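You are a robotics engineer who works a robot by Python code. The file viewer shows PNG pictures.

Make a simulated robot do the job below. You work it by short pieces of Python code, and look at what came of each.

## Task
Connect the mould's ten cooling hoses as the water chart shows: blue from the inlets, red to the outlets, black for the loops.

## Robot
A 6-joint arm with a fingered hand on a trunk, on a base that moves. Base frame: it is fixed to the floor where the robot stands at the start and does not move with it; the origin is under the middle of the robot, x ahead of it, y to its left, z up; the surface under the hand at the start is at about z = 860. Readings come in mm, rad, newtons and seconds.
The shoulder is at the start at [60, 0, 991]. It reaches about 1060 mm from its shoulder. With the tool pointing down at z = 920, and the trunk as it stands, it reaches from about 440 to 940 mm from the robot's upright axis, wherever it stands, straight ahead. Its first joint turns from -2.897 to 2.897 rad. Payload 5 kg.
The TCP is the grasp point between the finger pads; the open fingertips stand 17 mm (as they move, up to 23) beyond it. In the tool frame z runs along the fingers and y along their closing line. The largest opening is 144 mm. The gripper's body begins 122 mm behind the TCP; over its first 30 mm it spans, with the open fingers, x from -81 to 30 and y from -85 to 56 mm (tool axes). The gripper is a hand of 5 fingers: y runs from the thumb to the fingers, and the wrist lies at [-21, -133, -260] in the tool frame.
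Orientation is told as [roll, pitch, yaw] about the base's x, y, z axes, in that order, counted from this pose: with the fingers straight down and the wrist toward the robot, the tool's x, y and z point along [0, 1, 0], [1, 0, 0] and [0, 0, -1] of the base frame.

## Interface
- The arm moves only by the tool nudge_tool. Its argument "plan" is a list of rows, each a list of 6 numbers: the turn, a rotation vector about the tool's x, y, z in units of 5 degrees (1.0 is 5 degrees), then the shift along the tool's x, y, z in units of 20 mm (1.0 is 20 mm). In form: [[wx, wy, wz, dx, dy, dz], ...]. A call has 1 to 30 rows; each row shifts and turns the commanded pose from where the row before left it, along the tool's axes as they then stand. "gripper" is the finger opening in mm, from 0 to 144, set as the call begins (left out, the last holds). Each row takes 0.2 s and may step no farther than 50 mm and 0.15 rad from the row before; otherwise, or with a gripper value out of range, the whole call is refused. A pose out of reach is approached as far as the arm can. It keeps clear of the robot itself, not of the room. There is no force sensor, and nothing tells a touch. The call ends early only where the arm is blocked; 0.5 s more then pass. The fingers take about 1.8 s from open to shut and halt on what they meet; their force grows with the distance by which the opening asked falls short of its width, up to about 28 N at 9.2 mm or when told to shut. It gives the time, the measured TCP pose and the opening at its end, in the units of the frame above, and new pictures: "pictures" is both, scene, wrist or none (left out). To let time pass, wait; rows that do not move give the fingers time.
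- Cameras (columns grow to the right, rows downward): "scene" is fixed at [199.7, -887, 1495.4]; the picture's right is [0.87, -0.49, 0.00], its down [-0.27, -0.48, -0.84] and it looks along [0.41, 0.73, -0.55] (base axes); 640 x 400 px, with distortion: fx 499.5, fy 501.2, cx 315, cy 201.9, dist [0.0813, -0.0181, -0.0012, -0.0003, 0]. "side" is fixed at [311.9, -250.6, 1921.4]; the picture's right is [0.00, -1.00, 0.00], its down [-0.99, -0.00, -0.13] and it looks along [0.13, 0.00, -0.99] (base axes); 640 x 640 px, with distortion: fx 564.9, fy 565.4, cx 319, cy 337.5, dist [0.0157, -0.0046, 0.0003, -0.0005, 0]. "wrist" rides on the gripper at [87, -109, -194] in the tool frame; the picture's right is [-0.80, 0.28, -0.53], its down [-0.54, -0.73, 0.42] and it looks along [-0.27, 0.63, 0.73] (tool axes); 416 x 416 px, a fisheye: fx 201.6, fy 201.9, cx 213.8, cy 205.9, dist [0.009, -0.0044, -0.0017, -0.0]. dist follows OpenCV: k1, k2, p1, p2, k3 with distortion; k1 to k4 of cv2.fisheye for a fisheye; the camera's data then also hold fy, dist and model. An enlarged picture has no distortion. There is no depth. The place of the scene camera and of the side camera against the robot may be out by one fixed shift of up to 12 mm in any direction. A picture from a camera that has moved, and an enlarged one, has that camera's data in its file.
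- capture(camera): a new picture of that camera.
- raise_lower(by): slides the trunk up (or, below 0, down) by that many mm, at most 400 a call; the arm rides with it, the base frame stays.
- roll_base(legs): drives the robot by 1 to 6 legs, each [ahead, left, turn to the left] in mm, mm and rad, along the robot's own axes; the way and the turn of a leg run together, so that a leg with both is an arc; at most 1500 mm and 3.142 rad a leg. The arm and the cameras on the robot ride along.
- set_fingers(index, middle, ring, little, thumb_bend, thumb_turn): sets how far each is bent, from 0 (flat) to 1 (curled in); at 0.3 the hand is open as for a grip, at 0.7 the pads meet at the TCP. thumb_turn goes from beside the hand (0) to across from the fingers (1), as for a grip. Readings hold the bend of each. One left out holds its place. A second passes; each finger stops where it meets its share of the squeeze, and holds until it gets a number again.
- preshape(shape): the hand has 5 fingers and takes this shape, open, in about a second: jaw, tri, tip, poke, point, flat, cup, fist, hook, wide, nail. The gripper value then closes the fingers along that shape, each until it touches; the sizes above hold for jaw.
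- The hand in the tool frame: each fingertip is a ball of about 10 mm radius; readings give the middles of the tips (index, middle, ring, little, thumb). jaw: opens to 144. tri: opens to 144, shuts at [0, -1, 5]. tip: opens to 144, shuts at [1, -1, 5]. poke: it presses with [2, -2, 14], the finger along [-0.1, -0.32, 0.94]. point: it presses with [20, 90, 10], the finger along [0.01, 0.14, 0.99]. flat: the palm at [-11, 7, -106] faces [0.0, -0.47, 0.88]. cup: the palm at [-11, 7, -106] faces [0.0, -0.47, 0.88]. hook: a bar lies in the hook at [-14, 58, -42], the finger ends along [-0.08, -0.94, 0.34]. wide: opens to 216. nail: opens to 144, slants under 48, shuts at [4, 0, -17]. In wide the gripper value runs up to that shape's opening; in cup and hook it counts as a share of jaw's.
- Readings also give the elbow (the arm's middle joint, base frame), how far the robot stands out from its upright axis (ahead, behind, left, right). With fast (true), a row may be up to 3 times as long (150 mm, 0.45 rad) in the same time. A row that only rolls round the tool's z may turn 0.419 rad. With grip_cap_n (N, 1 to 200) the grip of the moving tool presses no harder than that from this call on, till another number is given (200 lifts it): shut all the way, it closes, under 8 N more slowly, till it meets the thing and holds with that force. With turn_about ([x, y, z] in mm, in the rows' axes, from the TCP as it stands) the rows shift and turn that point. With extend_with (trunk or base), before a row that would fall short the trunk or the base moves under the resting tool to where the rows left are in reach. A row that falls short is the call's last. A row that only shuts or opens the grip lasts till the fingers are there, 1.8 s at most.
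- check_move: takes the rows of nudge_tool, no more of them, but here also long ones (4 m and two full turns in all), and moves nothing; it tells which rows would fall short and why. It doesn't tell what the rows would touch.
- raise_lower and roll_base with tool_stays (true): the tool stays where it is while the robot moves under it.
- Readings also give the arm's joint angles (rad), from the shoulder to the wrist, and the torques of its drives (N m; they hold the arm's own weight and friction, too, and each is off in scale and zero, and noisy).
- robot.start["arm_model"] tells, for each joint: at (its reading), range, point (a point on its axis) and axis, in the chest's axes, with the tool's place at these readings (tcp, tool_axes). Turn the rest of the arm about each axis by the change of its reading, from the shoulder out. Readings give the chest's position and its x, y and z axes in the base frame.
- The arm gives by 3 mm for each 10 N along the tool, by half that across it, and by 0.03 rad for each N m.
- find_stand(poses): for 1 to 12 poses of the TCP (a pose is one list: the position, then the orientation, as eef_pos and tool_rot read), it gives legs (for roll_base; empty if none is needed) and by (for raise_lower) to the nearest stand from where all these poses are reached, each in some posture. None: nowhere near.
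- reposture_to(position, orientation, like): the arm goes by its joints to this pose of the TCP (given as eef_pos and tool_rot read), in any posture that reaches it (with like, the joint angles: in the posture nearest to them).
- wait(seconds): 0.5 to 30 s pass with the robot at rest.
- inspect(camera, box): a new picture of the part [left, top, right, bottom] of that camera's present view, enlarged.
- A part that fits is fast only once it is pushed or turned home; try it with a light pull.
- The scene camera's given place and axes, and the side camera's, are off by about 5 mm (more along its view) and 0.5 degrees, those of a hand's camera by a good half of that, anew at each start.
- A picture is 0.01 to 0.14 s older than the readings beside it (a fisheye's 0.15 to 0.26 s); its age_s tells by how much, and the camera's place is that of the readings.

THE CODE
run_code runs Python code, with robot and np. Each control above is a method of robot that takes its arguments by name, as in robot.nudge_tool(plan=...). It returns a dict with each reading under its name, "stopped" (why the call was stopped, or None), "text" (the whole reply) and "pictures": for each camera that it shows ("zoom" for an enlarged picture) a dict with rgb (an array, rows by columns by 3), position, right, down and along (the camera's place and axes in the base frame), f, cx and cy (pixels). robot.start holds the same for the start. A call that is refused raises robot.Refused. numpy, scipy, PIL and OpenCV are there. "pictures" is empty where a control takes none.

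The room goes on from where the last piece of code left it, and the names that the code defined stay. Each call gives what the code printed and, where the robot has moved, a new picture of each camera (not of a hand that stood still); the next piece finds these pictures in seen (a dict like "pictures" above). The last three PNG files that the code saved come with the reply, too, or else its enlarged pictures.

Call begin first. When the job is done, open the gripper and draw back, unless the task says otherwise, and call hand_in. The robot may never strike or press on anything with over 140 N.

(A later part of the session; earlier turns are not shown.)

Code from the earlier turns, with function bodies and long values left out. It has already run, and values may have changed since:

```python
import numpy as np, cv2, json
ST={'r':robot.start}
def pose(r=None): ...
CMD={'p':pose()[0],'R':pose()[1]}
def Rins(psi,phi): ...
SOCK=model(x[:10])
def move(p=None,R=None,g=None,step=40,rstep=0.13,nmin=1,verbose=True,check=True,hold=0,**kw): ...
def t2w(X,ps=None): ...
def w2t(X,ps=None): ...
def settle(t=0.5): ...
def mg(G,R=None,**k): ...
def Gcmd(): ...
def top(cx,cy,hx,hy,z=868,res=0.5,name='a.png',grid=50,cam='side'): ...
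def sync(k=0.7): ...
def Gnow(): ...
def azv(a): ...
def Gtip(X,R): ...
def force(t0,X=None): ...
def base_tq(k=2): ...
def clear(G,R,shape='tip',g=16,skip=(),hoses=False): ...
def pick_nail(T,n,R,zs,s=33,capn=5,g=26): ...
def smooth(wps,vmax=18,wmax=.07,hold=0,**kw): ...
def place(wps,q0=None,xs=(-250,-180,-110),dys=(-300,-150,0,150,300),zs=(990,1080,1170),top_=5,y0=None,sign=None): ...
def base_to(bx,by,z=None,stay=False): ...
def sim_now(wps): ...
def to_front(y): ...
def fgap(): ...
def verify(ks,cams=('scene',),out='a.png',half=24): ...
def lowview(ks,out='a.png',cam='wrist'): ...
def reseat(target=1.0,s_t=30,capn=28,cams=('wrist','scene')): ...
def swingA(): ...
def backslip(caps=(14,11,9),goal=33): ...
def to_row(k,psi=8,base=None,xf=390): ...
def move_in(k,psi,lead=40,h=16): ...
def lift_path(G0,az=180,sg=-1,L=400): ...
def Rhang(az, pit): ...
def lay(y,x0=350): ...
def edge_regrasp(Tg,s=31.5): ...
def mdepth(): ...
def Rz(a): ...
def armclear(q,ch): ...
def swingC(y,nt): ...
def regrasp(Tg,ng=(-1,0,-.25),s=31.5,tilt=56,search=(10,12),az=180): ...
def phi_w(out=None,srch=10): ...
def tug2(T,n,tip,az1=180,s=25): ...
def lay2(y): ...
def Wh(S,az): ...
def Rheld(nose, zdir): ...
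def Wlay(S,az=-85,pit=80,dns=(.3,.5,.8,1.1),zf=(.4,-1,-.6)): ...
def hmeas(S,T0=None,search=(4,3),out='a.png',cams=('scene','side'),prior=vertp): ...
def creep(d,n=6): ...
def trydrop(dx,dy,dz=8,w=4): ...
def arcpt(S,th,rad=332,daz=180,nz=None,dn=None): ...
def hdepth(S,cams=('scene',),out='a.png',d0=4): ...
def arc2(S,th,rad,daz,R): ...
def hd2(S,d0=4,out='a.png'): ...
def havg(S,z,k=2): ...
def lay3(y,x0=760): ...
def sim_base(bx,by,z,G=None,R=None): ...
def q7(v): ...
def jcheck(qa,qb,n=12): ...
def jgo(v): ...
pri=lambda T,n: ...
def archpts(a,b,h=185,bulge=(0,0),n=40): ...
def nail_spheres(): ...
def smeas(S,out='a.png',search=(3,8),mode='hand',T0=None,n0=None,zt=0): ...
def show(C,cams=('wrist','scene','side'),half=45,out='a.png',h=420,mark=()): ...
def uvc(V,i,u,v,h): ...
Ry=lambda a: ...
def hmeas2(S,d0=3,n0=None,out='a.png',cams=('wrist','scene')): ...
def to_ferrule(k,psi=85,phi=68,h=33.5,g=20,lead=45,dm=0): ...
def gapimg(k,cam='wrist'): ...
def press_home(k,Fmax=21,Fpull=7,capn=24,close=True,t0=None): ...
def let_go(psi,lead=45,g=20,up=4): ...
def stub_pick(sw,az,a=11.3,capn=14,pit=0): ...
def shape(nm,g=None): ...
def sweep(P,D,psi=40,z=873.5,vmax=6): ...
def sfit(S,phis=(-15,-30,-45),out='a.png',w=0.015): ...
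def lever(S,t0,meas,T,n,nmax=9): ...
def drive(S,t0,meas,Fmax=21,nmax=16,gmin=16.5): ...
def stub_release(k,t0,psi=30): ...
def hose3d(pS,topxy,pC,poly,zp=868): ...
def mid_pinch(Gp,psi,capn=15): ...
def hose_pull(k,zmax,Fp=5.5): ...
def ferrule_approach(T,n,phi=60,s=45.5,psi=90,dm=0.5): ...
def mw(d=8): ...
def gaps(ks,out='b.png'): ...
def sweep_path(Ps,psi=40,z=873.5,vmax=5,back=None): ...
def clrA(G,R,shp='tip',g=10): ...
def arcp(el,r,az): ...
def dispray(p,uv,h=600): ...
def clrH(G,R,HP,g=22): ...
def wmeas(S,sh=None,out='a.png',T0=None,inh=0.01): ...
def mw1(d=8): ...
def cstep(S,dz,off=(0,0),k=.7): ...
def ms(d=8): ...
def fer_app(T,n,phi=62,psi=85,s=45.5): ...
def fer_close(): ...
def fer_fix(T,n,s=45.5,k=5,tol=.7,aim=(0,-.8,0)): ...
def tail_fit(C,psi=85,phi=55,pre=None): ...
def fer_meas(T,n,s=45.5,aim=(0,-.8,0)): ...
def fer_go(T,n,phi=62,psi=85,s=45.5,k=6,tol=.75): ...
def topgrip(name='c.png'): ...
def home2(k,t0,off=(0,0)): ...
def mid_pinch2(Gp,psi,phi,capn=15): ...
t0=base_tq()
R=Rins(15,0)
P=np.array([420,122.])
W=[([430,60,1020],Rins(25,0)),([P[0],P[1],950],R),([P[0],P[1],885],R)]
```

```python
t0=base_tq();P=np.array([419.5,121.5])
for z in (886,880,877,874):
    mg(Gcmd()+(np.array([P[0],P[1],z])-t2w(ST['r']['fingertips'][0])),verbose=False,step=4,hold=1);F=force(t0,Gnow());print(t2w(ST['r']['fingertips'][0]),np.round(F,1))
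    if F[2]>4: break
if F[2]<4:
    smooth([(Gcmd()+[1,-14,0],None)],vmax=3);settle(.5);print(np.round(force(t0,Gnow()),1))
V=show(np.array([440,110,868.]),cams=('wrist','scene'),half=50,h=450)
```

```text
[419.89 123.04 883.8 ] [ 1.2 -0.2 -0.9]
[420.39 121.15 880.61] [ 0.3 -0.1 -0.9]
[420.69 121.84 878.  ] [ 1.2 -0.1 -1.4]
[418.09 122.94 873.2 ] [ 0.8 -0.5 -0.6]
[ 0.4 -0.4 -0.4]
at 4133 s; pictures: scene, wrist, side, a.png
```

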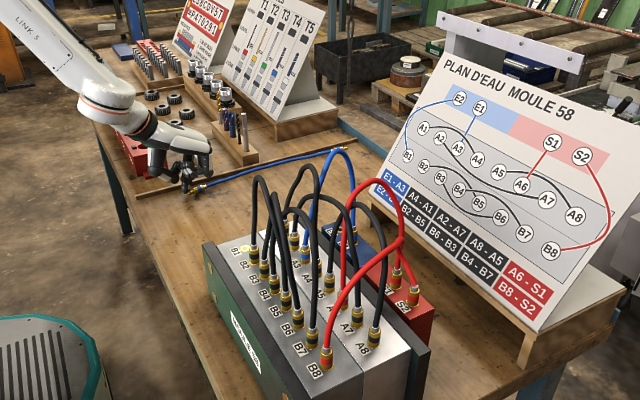

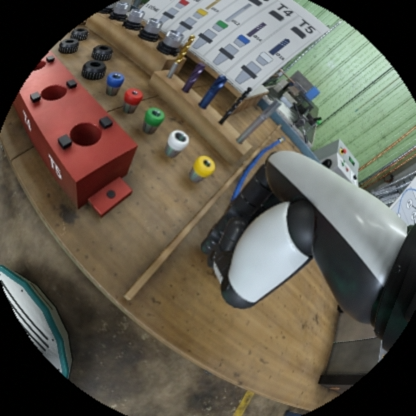

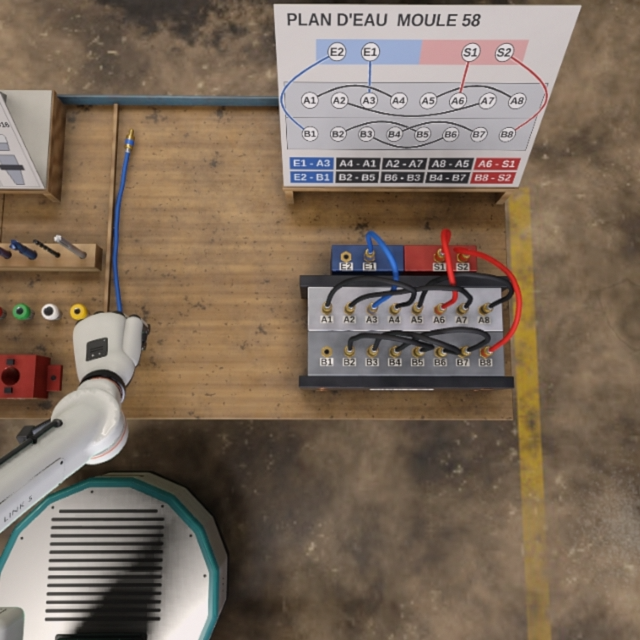

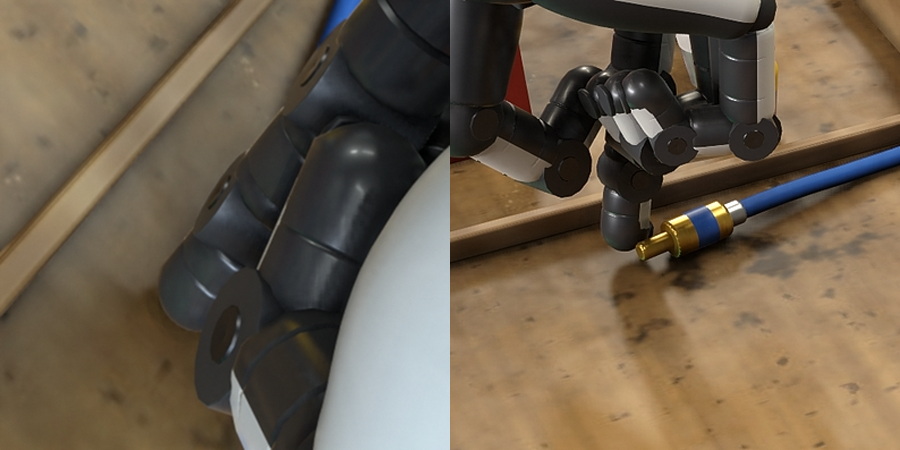

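```python
def tipto(P,**k): mg(Gcmd()+(np.array(P,float)-t2w(ST['r']['fingertips'][0])),verbose=False,step=4,hold=1)
tipto([420,121,884]);tipto([449,121,884]);tipto([449,121,874]);print(t2w(ST['r']['fingertips'][0]),np.round(force(t0,Gnow()),1))
smooth([(Gcmd()+[0,-50,0],None)],vmax=4);settle(.5);print(np.round(force(t0,Gnow()),1))
mg(Gcmd()+[0,6,40],verbose=False,step=10)
smooth([(Gcmd()+[-60,60,110],Rins(25,0))],vmax=20);settle()
top(640,0,260,180,res=.5,grid=50)
```

```text
[448.59 122.24 874.  ] [ 2.   0.5 -2.8]
[ 1.   0.8 -3.6]
at 4146 s; pictures: scene, wrist, side, a.png
```

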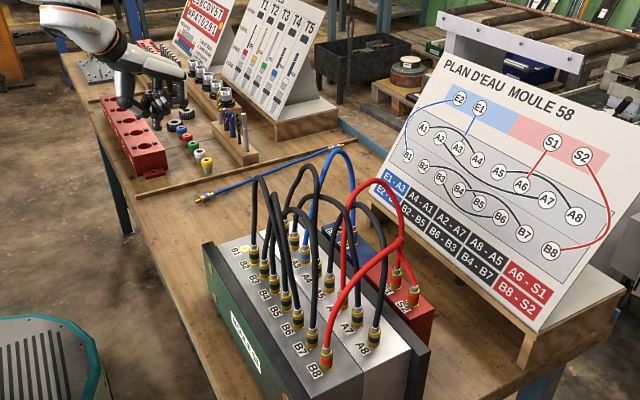

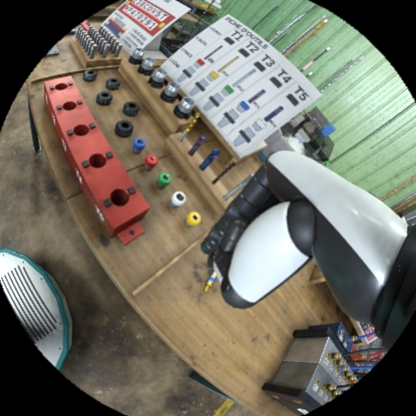

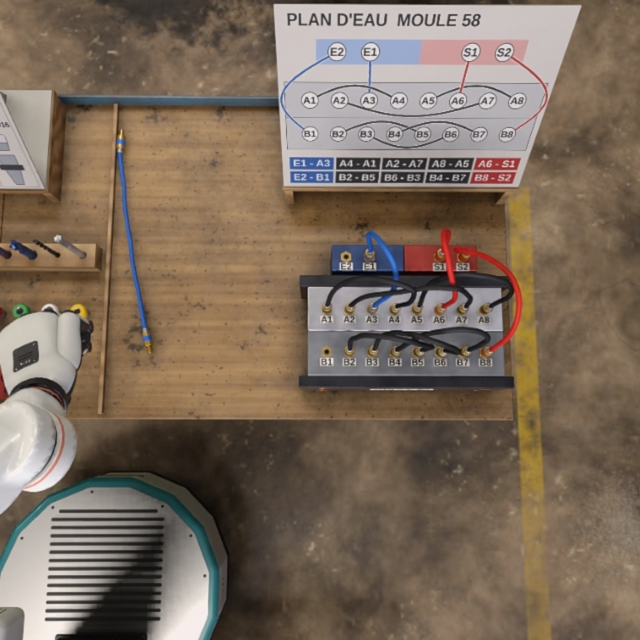

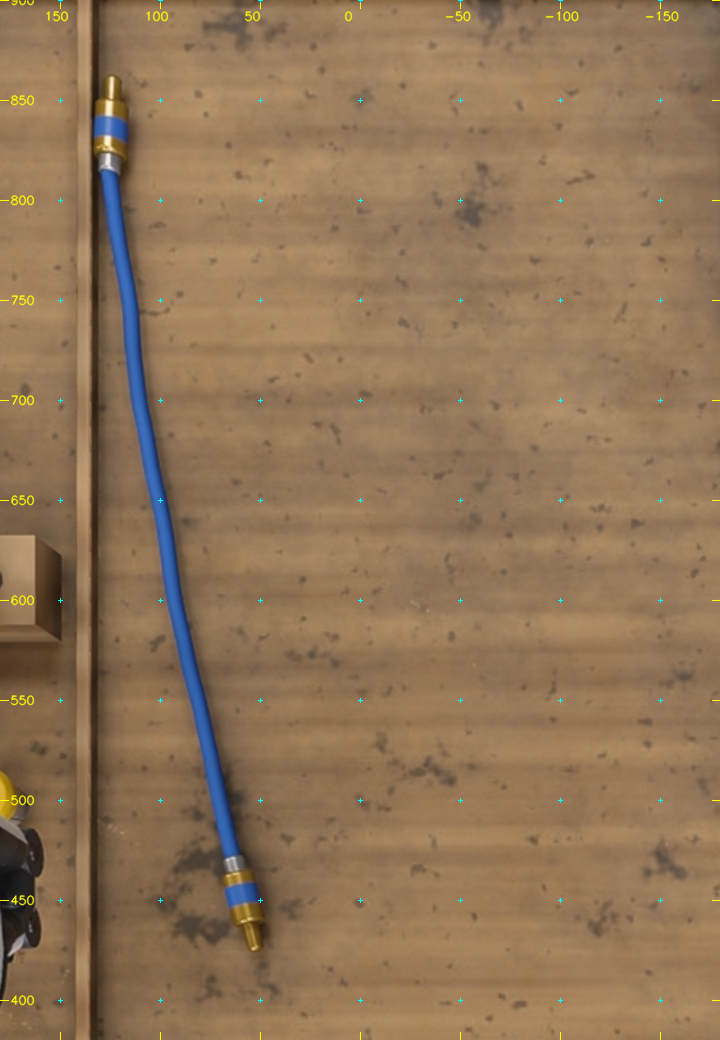

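```python
R=Rins(15,0)
W=[([480,110,1060],R),([645,110,1040],R)];assert sim_now(W+[([645,119,865],R),([650,-10,865],R)]);smooth(W,vmax=25,wmax=.08);settle()
W=[([645,119,950],R),([645,119,885],R)];smooth(W,vmax=20);settle();sync();t0=base_tq()
for z in (884,878,874):
    tipto([645,119.5,z]);F=force(t0,Gnow());print(t2w(ST['r']['fingertips'][0]),np.round(F,1))
    if F[2]>4: break
if F[2]<4:
    smooth([(Gcmd()+[0,-120,0],None)],vmax=5);settle(.5);print(np.round(force(t0,Gnow()),1))
    mg(Gcmd()+[0,6,40],verbose=False,step=10)
    smooth([(Gcmd()+[-40,20,120],None),([420,150,1080],Rins(25,0))],vmax=25);settle()
top(640,0,260,180,res=.5,grid=50)
```

```text
sim margin 0.05 s6 0.71 [ 0.55  1.4   0.4  -2.28 -1.1   2.39]
[644.89 120.74 884.5 ] [ 0.1 -0.5  0.6]
[646.39 119.24 876.9 ] [ 0.1 -0.3 -0.3]
[643.4  119.54 873.6 ] [-0.3 -0.4  0.2]
[ 0.4 -0.6 -0.8]
at 4168 s; pictures: scene, wrist, side, a.png
```

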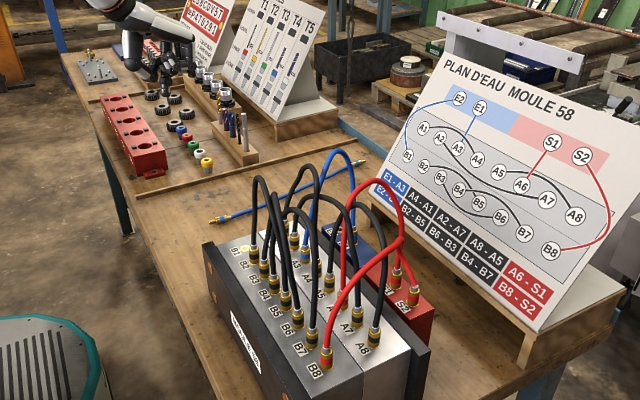

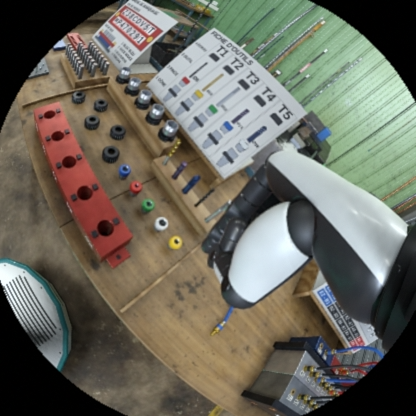

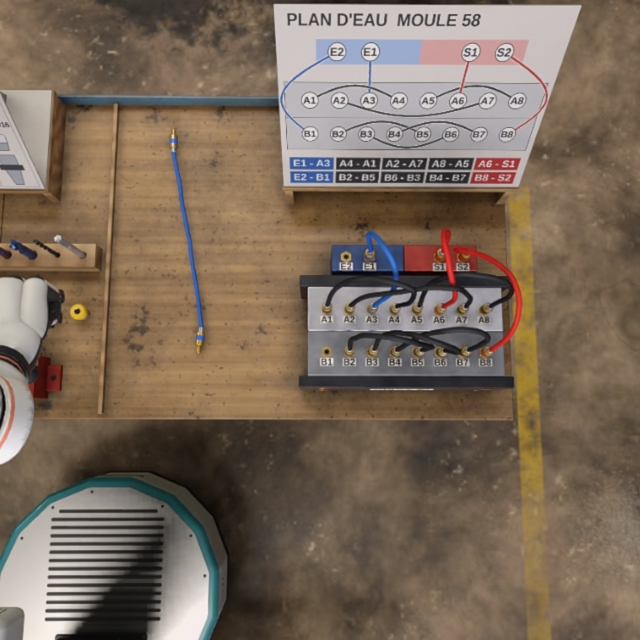

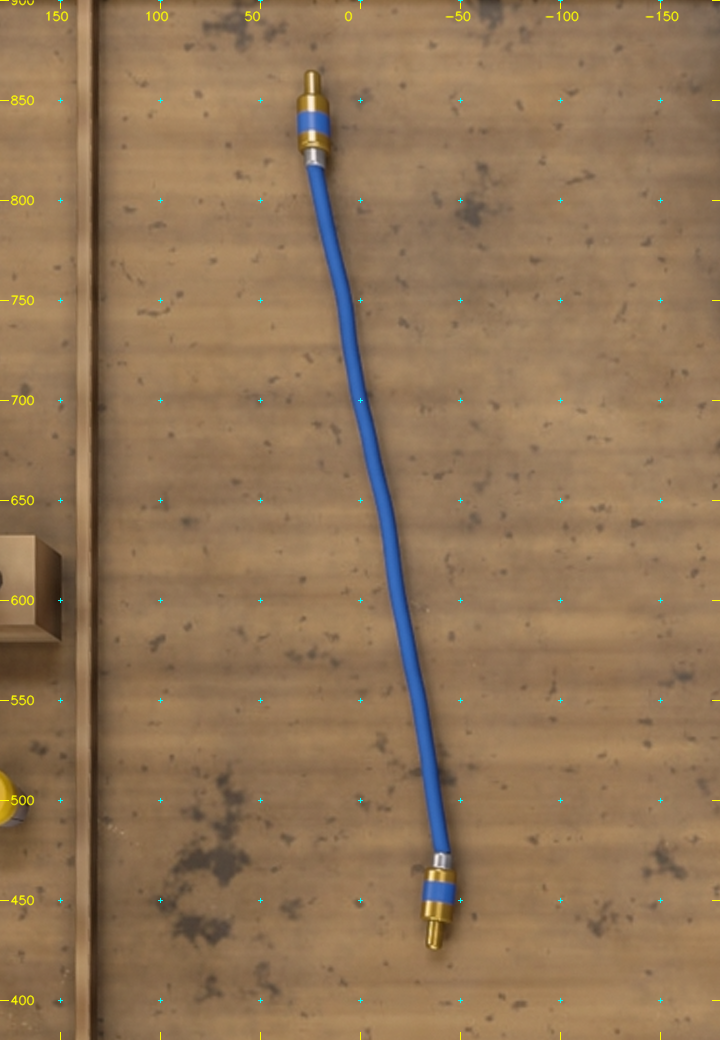

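```python
W=[([520,60,1080],Rins(50,0))];assert sim_now(W);smooth(W,vmax=25,wmax=.08);settle()
assert sim_base(-60,0,1140);base_to(-60,0,1140,stay=True)
shape('nail',22)
az=10;P=np.array([600,-17.5,868.]);R=Rhang(az,0)
W=[(P+[-10,0,130],R),(P+[0,0,40],R)];print(sim_now(W+[(P,R),([520,30,890],Rhang(-25,0))]))
```

```text
sim margin 0.59 s6 1.16 [ 0.59  0.81  0.94 -2.   -1.63  2.04]
base sim margin 0.48 s6 1.03 [ 0.12  0.08  1.92 -2.16 -1.03  2.04]
base [-59.3, -1.4, 0.0] None [0.117, 0.11, 0.0, 1.972, -2.131, -0.963, 1.948]
chest [-59.7, -1.3, 1144.4] G [ 516.46   64.66 1122.61] q [ 0.12  0.08  1.93 -2.15 -1.03  2.03]
sim margin 0.61 s6 0.90 [ 0.2   0.53  1.95 -1.92 -0.9   1.28]
True
at 4186 s; pictures: scene, wrist, side
```

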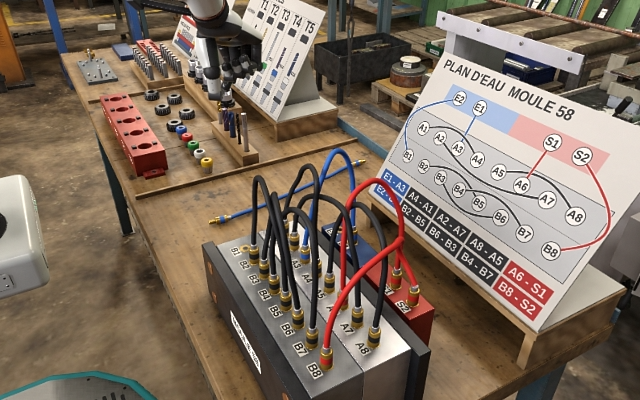

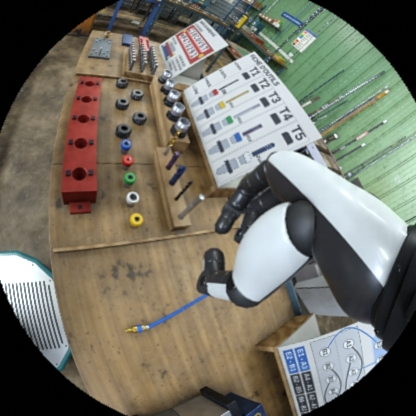

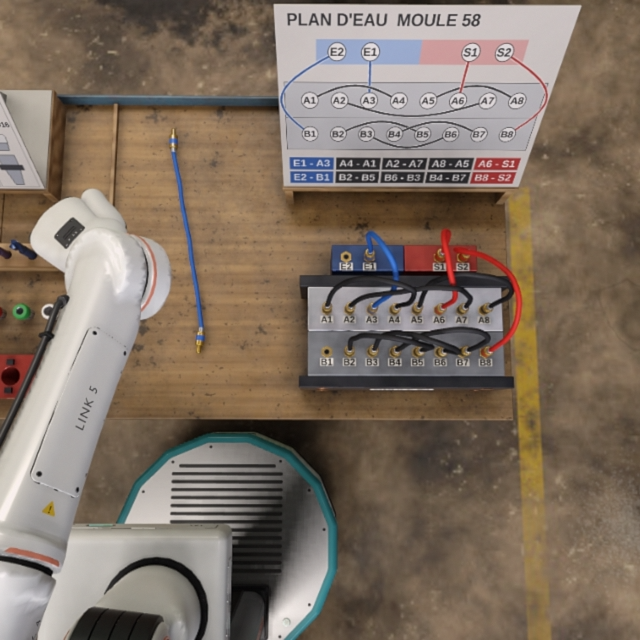

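```python
smooth(W,vmax=25,wmax=.1,gripper=22,grip_cap_n=200);settle()
pick_nail(P,azv(az),R,860,s=0,capn=14,g=22);print('gap',fgap())
V=show(Gnow(),cams=('wrist','scene'),half=45,h=450,out='b.png')
```

```text
down 8.5 [600.29 -15.98 871.55] [-0.67  2.15  5.8 ]
closed w 0.3 lifted w 0.1
gap 20.811054754625005
at 4198 s; pictures: scene, wrist, side, b.png
```

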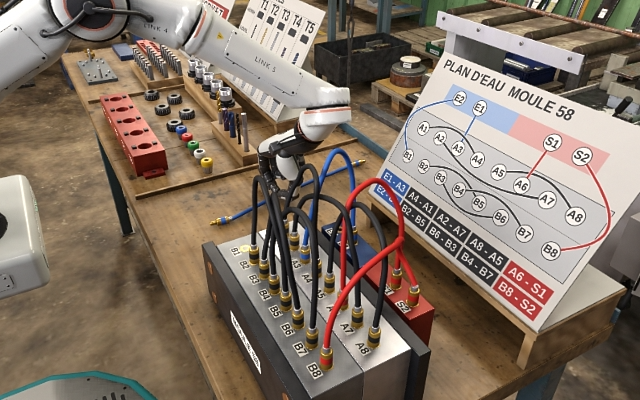

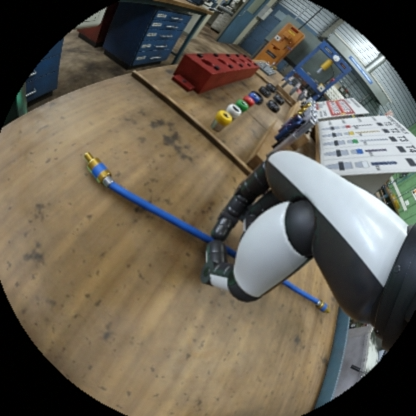

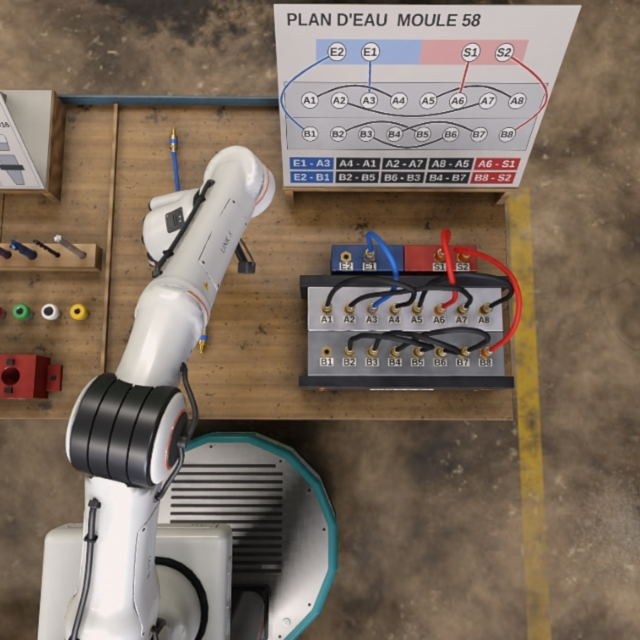

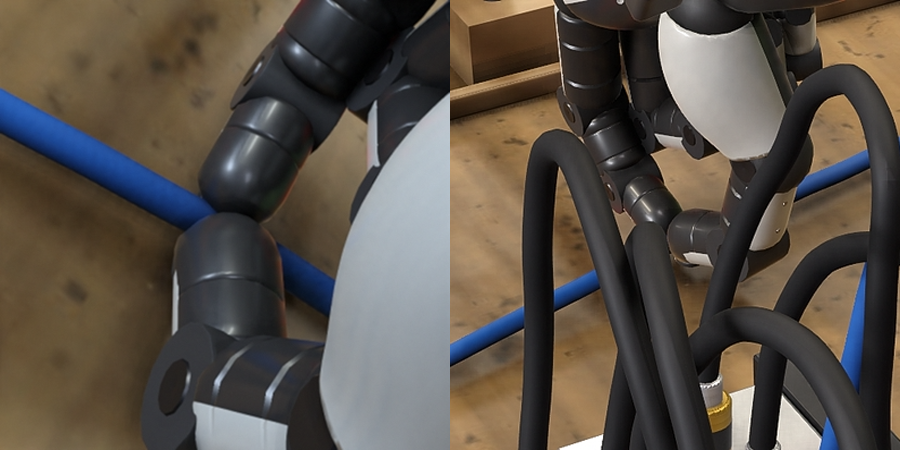

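```python
smooth([([570,-10,888],Rhang(8,0)),([520,25,888],Rhang(-24,0))],vmax=6,wmax=.03);settle(1);print(fgap())
V=show(Gnow(),cams=('wrist',),half=100,h=450,out='b.png')
```

```text
20.811054754625005
at 4205 s; pictures: scene, wrist, side, b.png
```

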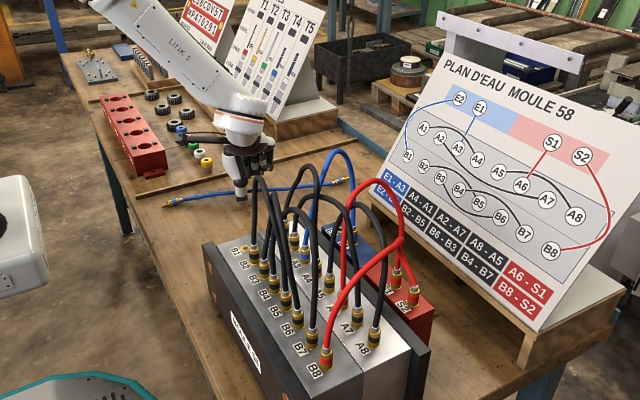

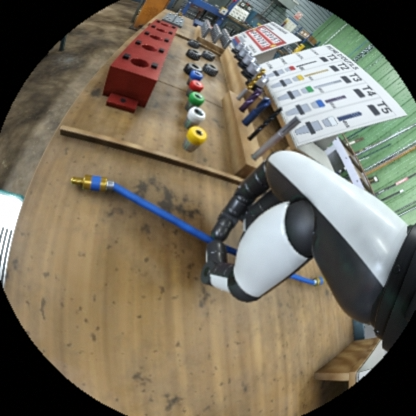

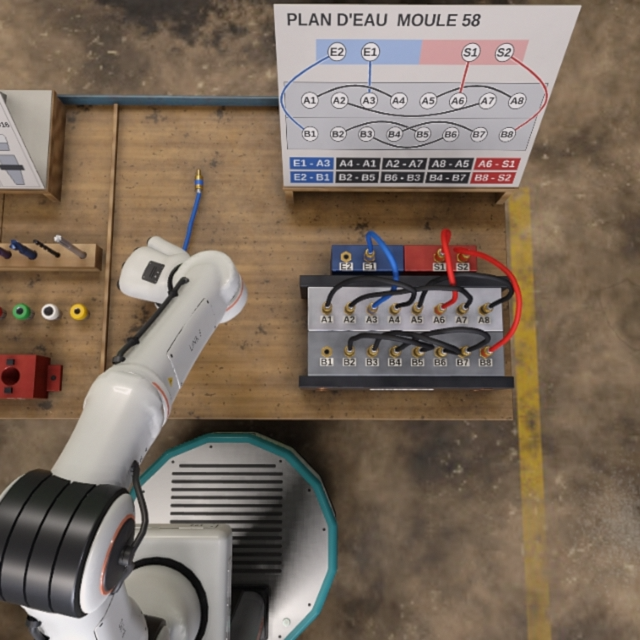

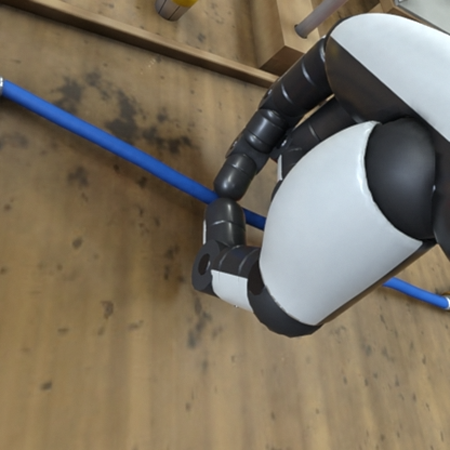

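```python
smooth([([518,10,888],Rhang(-33,0))],vmax=5,wmax=.025);settle(1)
smooth([(Gcmd()+[0,0,-11],None)],vmax=4);move(g=22,verbose=False,hold=3,grip_cap_n=200);settle();CMD['p'],CMD['R']=pose()
smooth([(Gcmd()+[0,0,40],None),([500,40,1060],Rhang(-40,0))],vmax=20);settle(1)
top(730,-50,70,70,res=.2,grid=20)
```

```text
at 4216 s; pictures: scene, wrist, side, a.png
```

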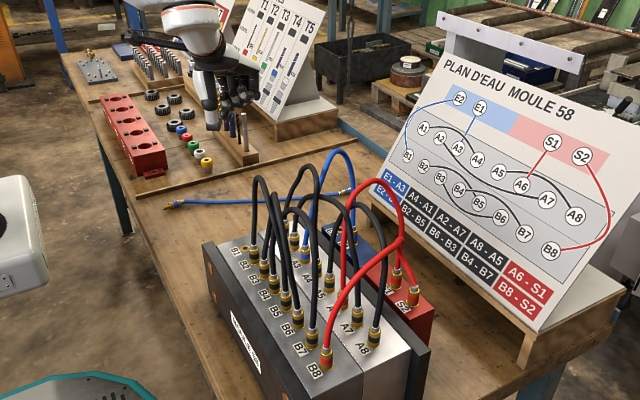

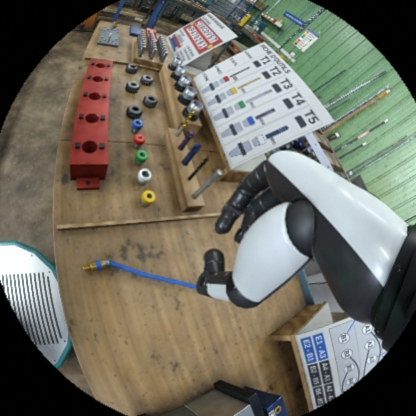

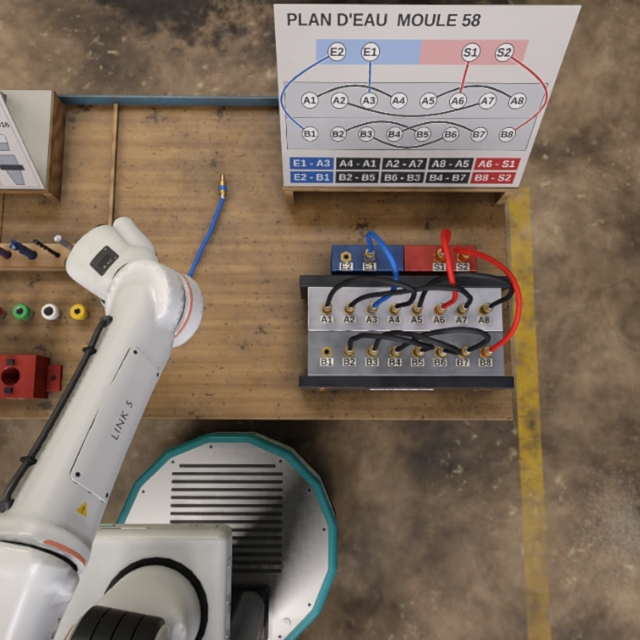

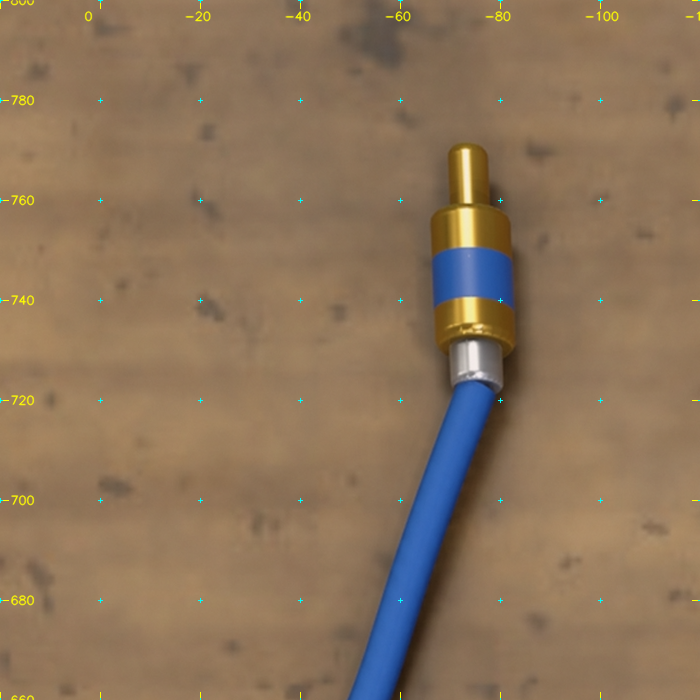

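```python
V=stub_pick((723.0,-75.2),-19,pit=6)
```

```text
sim margin 0.68 s6 1.02 [ 0.29  1.04  1.07 -2.04 -1.23  1.52]
[{'table': 84, 'chart': 88, 'stand': 91}, {'table': 14, 'chart': 61, 'stand': 71}]
down 7 [713.37 -71.09 870.99] [-0.37  1.65  7.7 ]
closed w 4.2 lifted w 1.4
gap 25.26697449240807
gap 23.269937687926888
at 4233 s; pictures: scene, wrist, side, b.png
```

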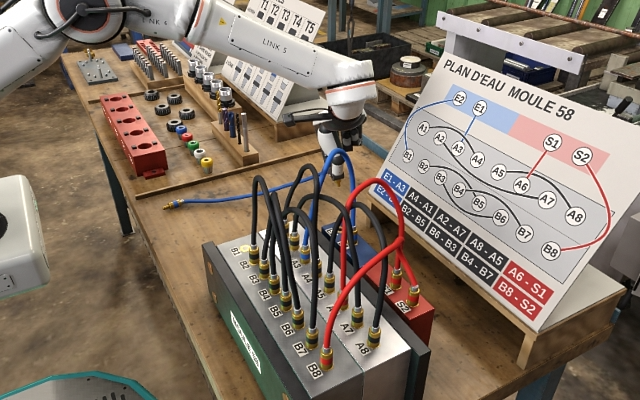

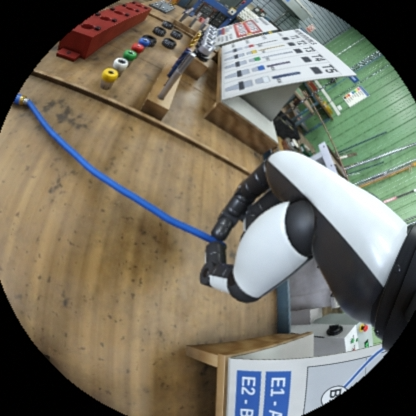

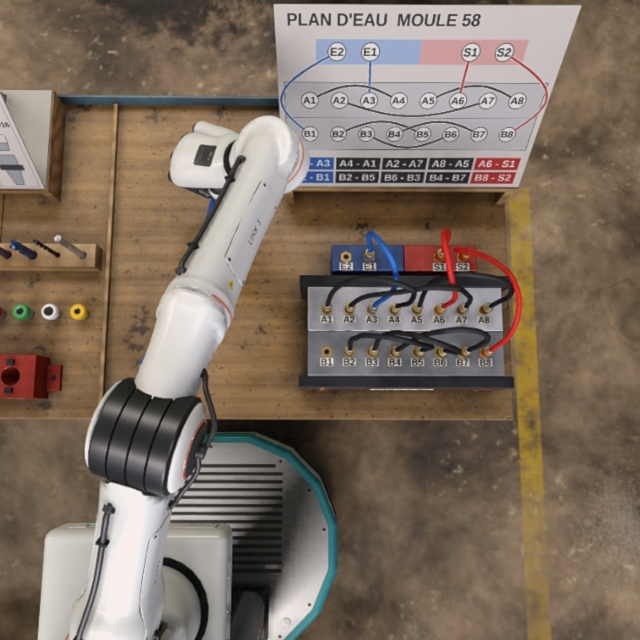

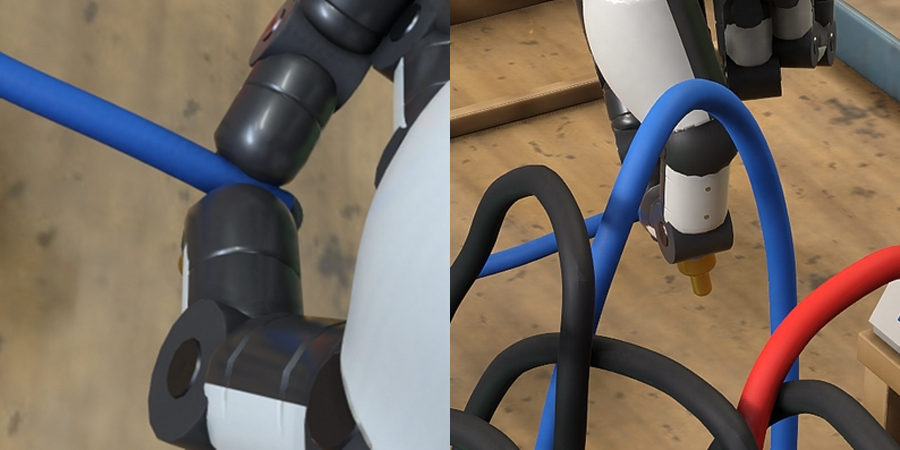

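```python
S=SOCK['B1'];R15=Rins(20,-12)
W=[([655,-55,1000],Rins(70,2)),([590,-55,1110],Rins(62,0)),([520,-80,1200],Rins(45,-4)),([455,-120,1205],R15)]
W2=[(Gtip(S+[0,70,100],R15),R15),(Gtip(S+[0,20,30],R15),R15),(Gtip(S+[0,0,-14],R15),R15)]
print(sim_now(W),sim_now(W+W2));print(clrA(W2[-1][0],R15,'tip',4),clear(W2[-1][0],R15,'tip',4))
res=place(W[-1:]+W2,xs=(-250,-180,-120,-60),dys=(0,100,200,300),zs=(1140,1175),y0=-100)
```

```text
sim margin 0.34 s6 1.33 [ 0.59 -0.06  1.88 -2.06 -1.36  2.42]
sim margin 0.34 s6 1.18 [ 0.88  0.31  1.96 -1.99 -1.18  1.8 ]
True True
{'B2': (-22, 157), 'B3': (-19, 150), 'A1': (-2, 108)} {'mould': -3, 'B2': 16, 'A1': 19}
  0.71 base(-60,200,1175) m0.71 s6 1.48 [ 0.89  0.34  1.47 -1.97 -1.61  2.29] [ 1.07  0.77  1.31 -2.   -1.48  1.92]
  0.64 base(-120,100,1175) m0.64 s6 1.28 [ 0.68  0.26  1.58 -2.04 -1.41  2.36] [ 0.9   0.63  1.54 -2.   -1.28  1.89]
  0.62 base(-60,200,1140) m0.62 s6 1.54 [ 0.89  0.33  1.4  -1.95 -1.69  2.38] [ 1.07  0.73  1.29 -1.99 -1.54  1.99]
  0.62 base(-120,200,1175) m0.62 s6 1.49 [ 0.81  0.46  1.3  -1.98 -1.59  2.38] [ 0.99  0.86  1.14 -1.99 -1.49  2.03]
  0.56 base(-120,100,1140) m0.56 s6 1.33 [ 0.68  0.25  1.51 -2.03 -1.49  2.44] [ 0.9   0.59  1.52 -2.01 -1.33  1.96]
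at 4233 s; pictures: none, as the robot has not moved
```

```python
smooth(W,vmax=12,wmax=.04);settle(1);print('gap',fgap())
V=show(Gnow()+[0,0,-20],cams=('wrist','scene'),half=45,h=450,out='b.png')
```

```text
gap 20.404901371974333
at 4243 s; pictures: scene, wrist, side, b.png
```

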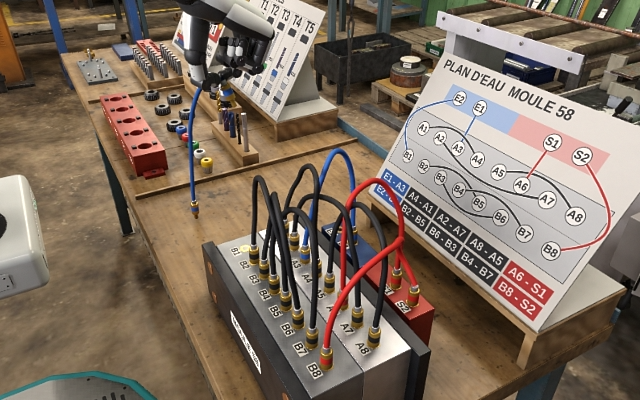

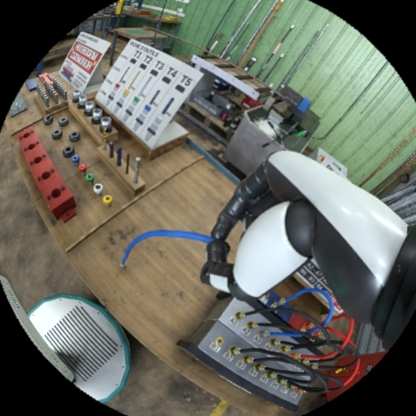

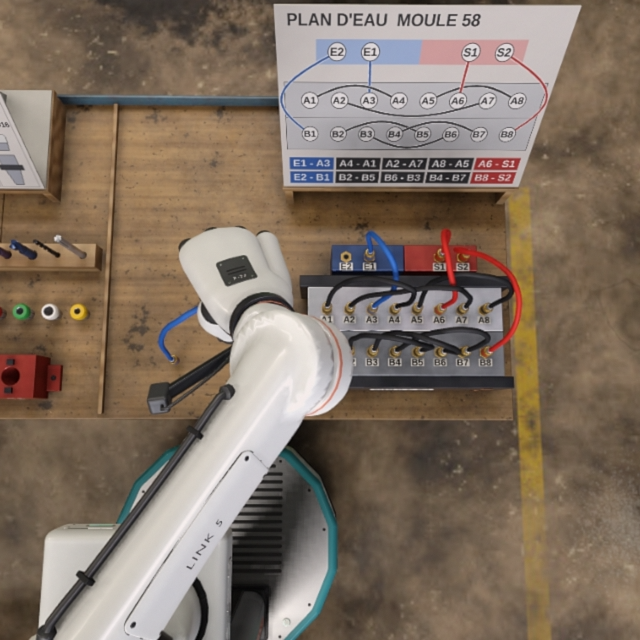

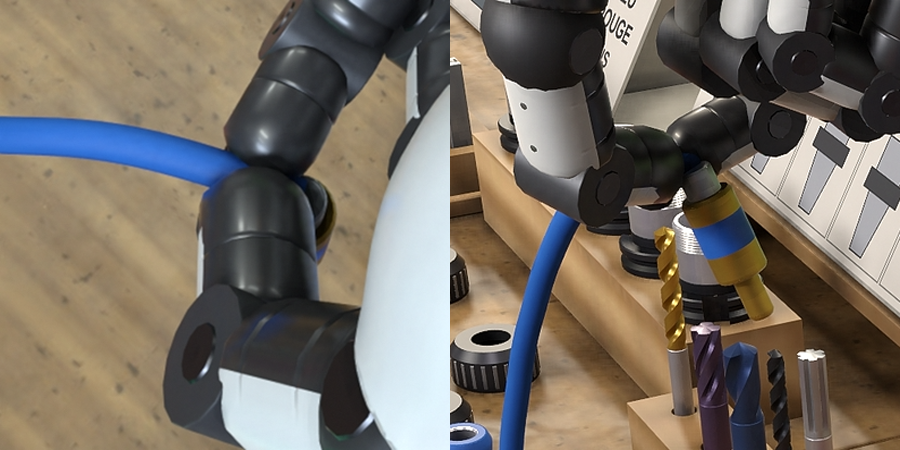

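```python
T,n=sfit(S,out='b.png');SW=w2t(T-48*n)
W2=[(Gtip(S+[0,90,110],R15),R15),(Gtip(S+[0,20,30],R15),R15)];assert sim_now(W2)
smooth(W2,vmax=10,wmax=.04);settle(1)
T,n=sfit(S);
```

```text
tip-S [ 54.  136.1 187.2] top leans [-0.28  0.2 ] [0.6] swivel tool [ -4.2   0.9 -17. ] phi -28.8 gap 20.4
sim margin 0.34 s6 1.23 [ 0.86  0.18  2.   -2.   -1.23  1.9 ]
tip-S [ 0.1 20.6 30.1] top leans [-0.29  0.2 ] [0.62] swivel tool [ -4.6   1.  -17.4] phi -29.0 gap 23.8
at 4250 s; pictures: scene, wrist, side, b.png, a.png
```

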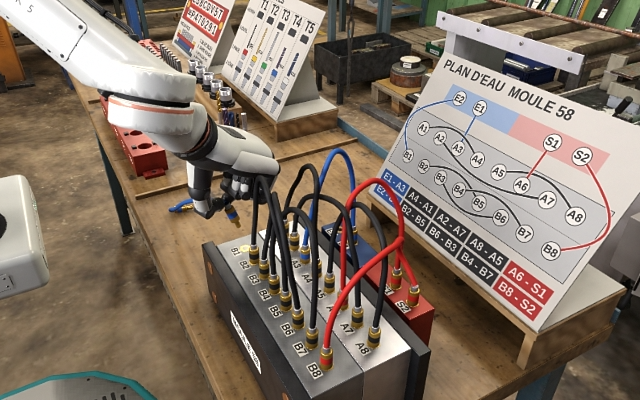

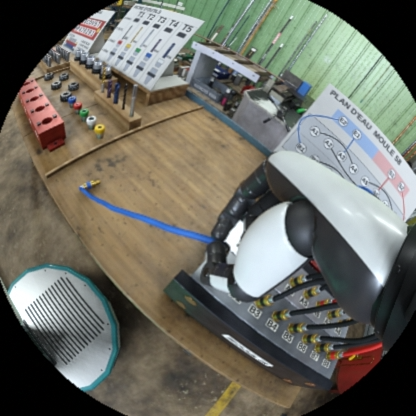

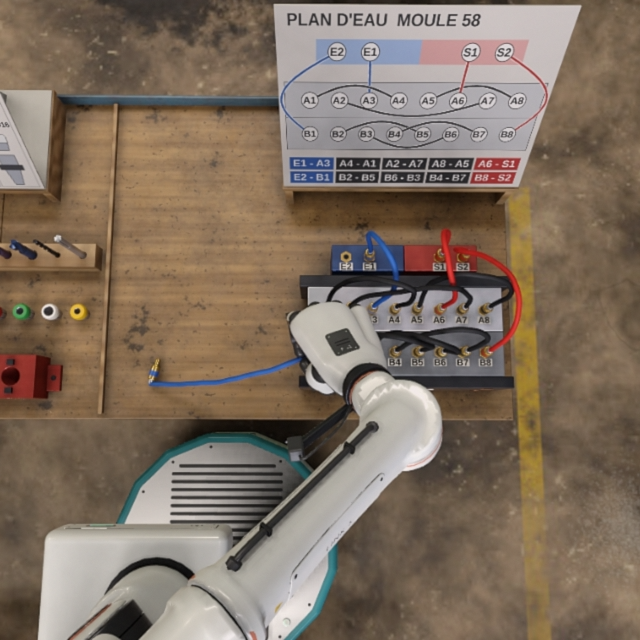

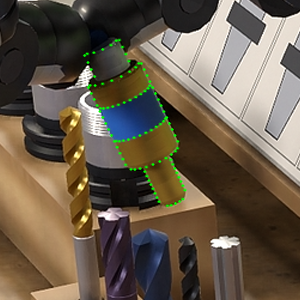

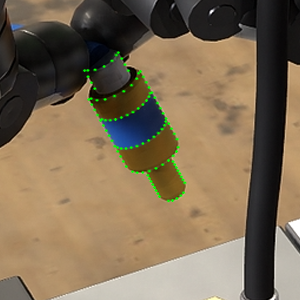

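```python
SW=w2t(T-48*n)
creep(S+[0,0,9]-T,n=8);settle(1);T,n=sfit(S);SW=w2t(T-48*n)
creep(S+[0,0,2.5]-T,n=5);settle(1);T,n=smeas(S,out='b.png')
V=show(S+[0,0,15],cams=('wrist','scene'),half=36,h=450,out='c.png',mark=[S,T])
```

```text
tip-S [-1.1 -1.  10.5] top leans [-0.29  0.2 ] [0.66] swivel tool [ -4.2   0.9 -17.5] phi -28.8 gap 23.1
tip-S [0.4 4.4 2.8] top leans [-0.28  0.14] [0.66] swivel tool [ -2.3   1.  -19.2] phi -25.0 gap 20.5
at 4256 s; pictures: scene, wrist, side, a.png, b.png, c.png
```

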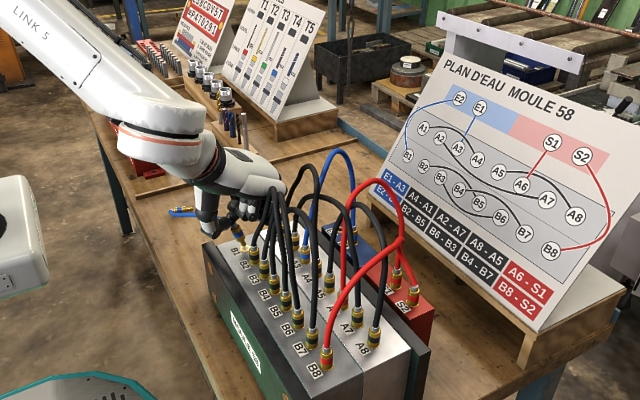

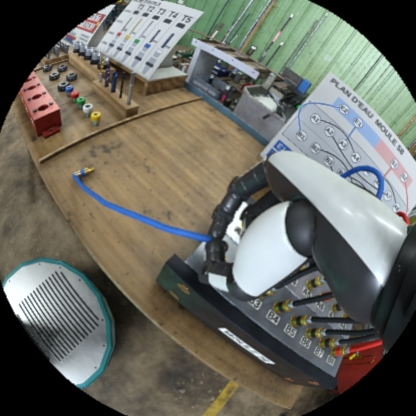

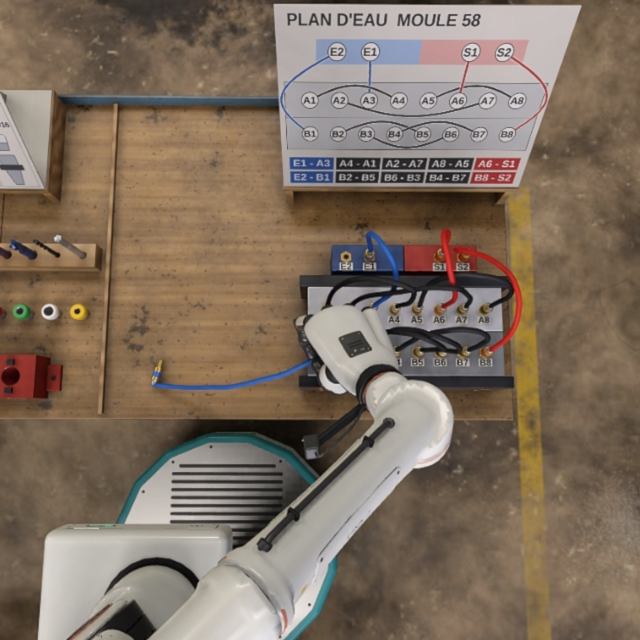

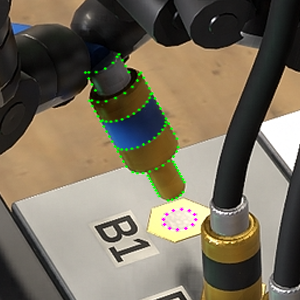

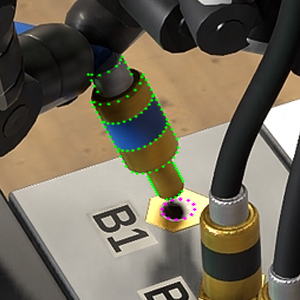

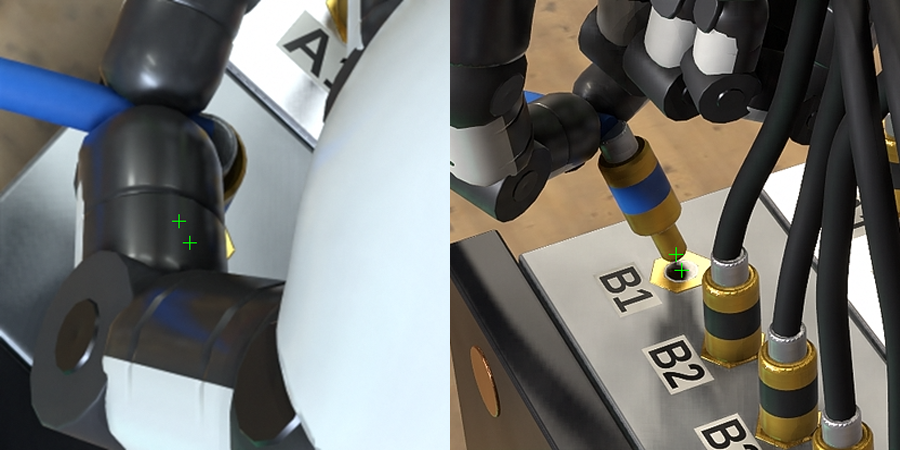

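```python
print(Gnow()-S,Gcmd()-S,t2w(SW)-S)
T,n=sfit(S);print(t2w(ST['r']['fingertips'][0])-S,t2w(ST['r']['fingertips'][4])-S,T-48*n-S)
```

```text
[-19.63  19.12  47.69] [-16.09  17.27  47.64] [-12.71   9.83  46.24]
tip-S [-0.1  3.1  3.6] top leans [-0.27  0.16] [0.66] swivel tool [ -2.6   0.7 -20.1] phi -25.6 gap 20.5
[-11.02  24.69  48.08] [-28.24  13.55  47.3 ] [-13.2   10.72  49.17]
at 4256 s; pictures: a.png
```

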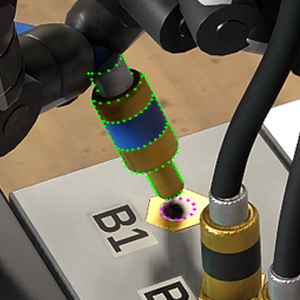

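```python
SW=0.5*(SW+w2t(T-48*n))
creep(S+[0.3,0,2.5]-T,n=4);settle(1);T,n=sfit(S);print(Gnow()-S,Gcmd()-S)
V=show(S+[0,0,8],cams=('scene',),half=20,h=450,out='c.png',mark=[S,T])
```

```text
tip-S [-0.1  1.9  1.9] top leans [-0.26  0.15] [0.64] swivel tool [ -2.3   0.1 -17.7] phi -25.3 gap 20.5
[-18.32  17.19  48.5 ] [-15.68  14.16  46.51]
at 4258 s; pictures: scene, wrist, side, a.png, c.png
```

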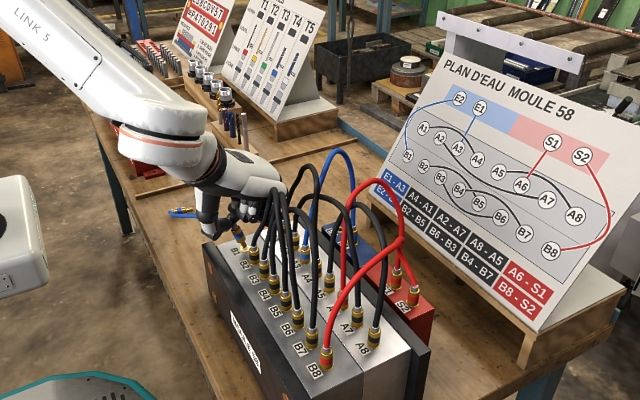

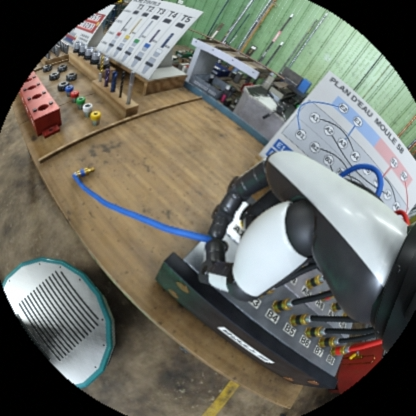

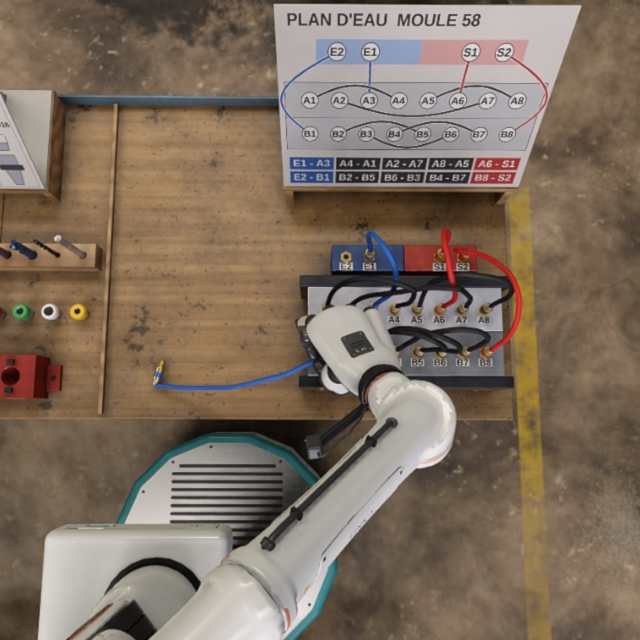

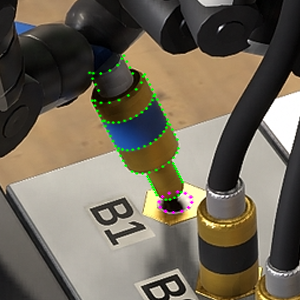

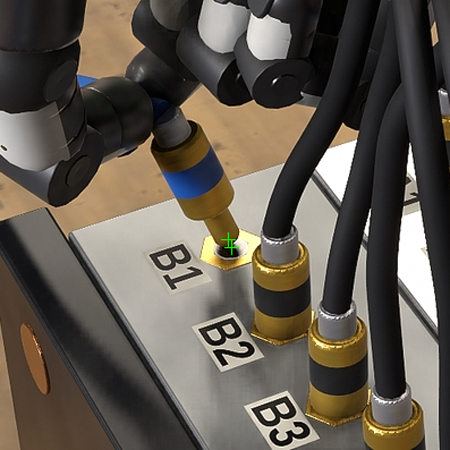

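```python
creep([0.4,-2.0,0.3],n=3);settle(.6);t0=base_tq()
creep([0.6,-0.6,-5.2],n=5);settle(.8);print('F',np.round(force(t0),1),Gnow()-S)
T,n=smeas(S,mode='hole',search=(3,8),T0=S+[0,0,-3])
V=show(S+[0,0,8],cams=('scene',),half=20,h=450,out='c.png',mark=[S,T])
```

```text
F [ 0.2 -0.7  2.6] [-16.67  14.76  43.68]
tip-S [ 0.4 -0.1 -2.5] top leans [-0.26  0.14] [0.62] swivel tool [ -2.1  -0.7 -18.1] phi -24.2 gap 20.5
at 4262 s; pictures: scene, wrist, side, a.png, c.png
```

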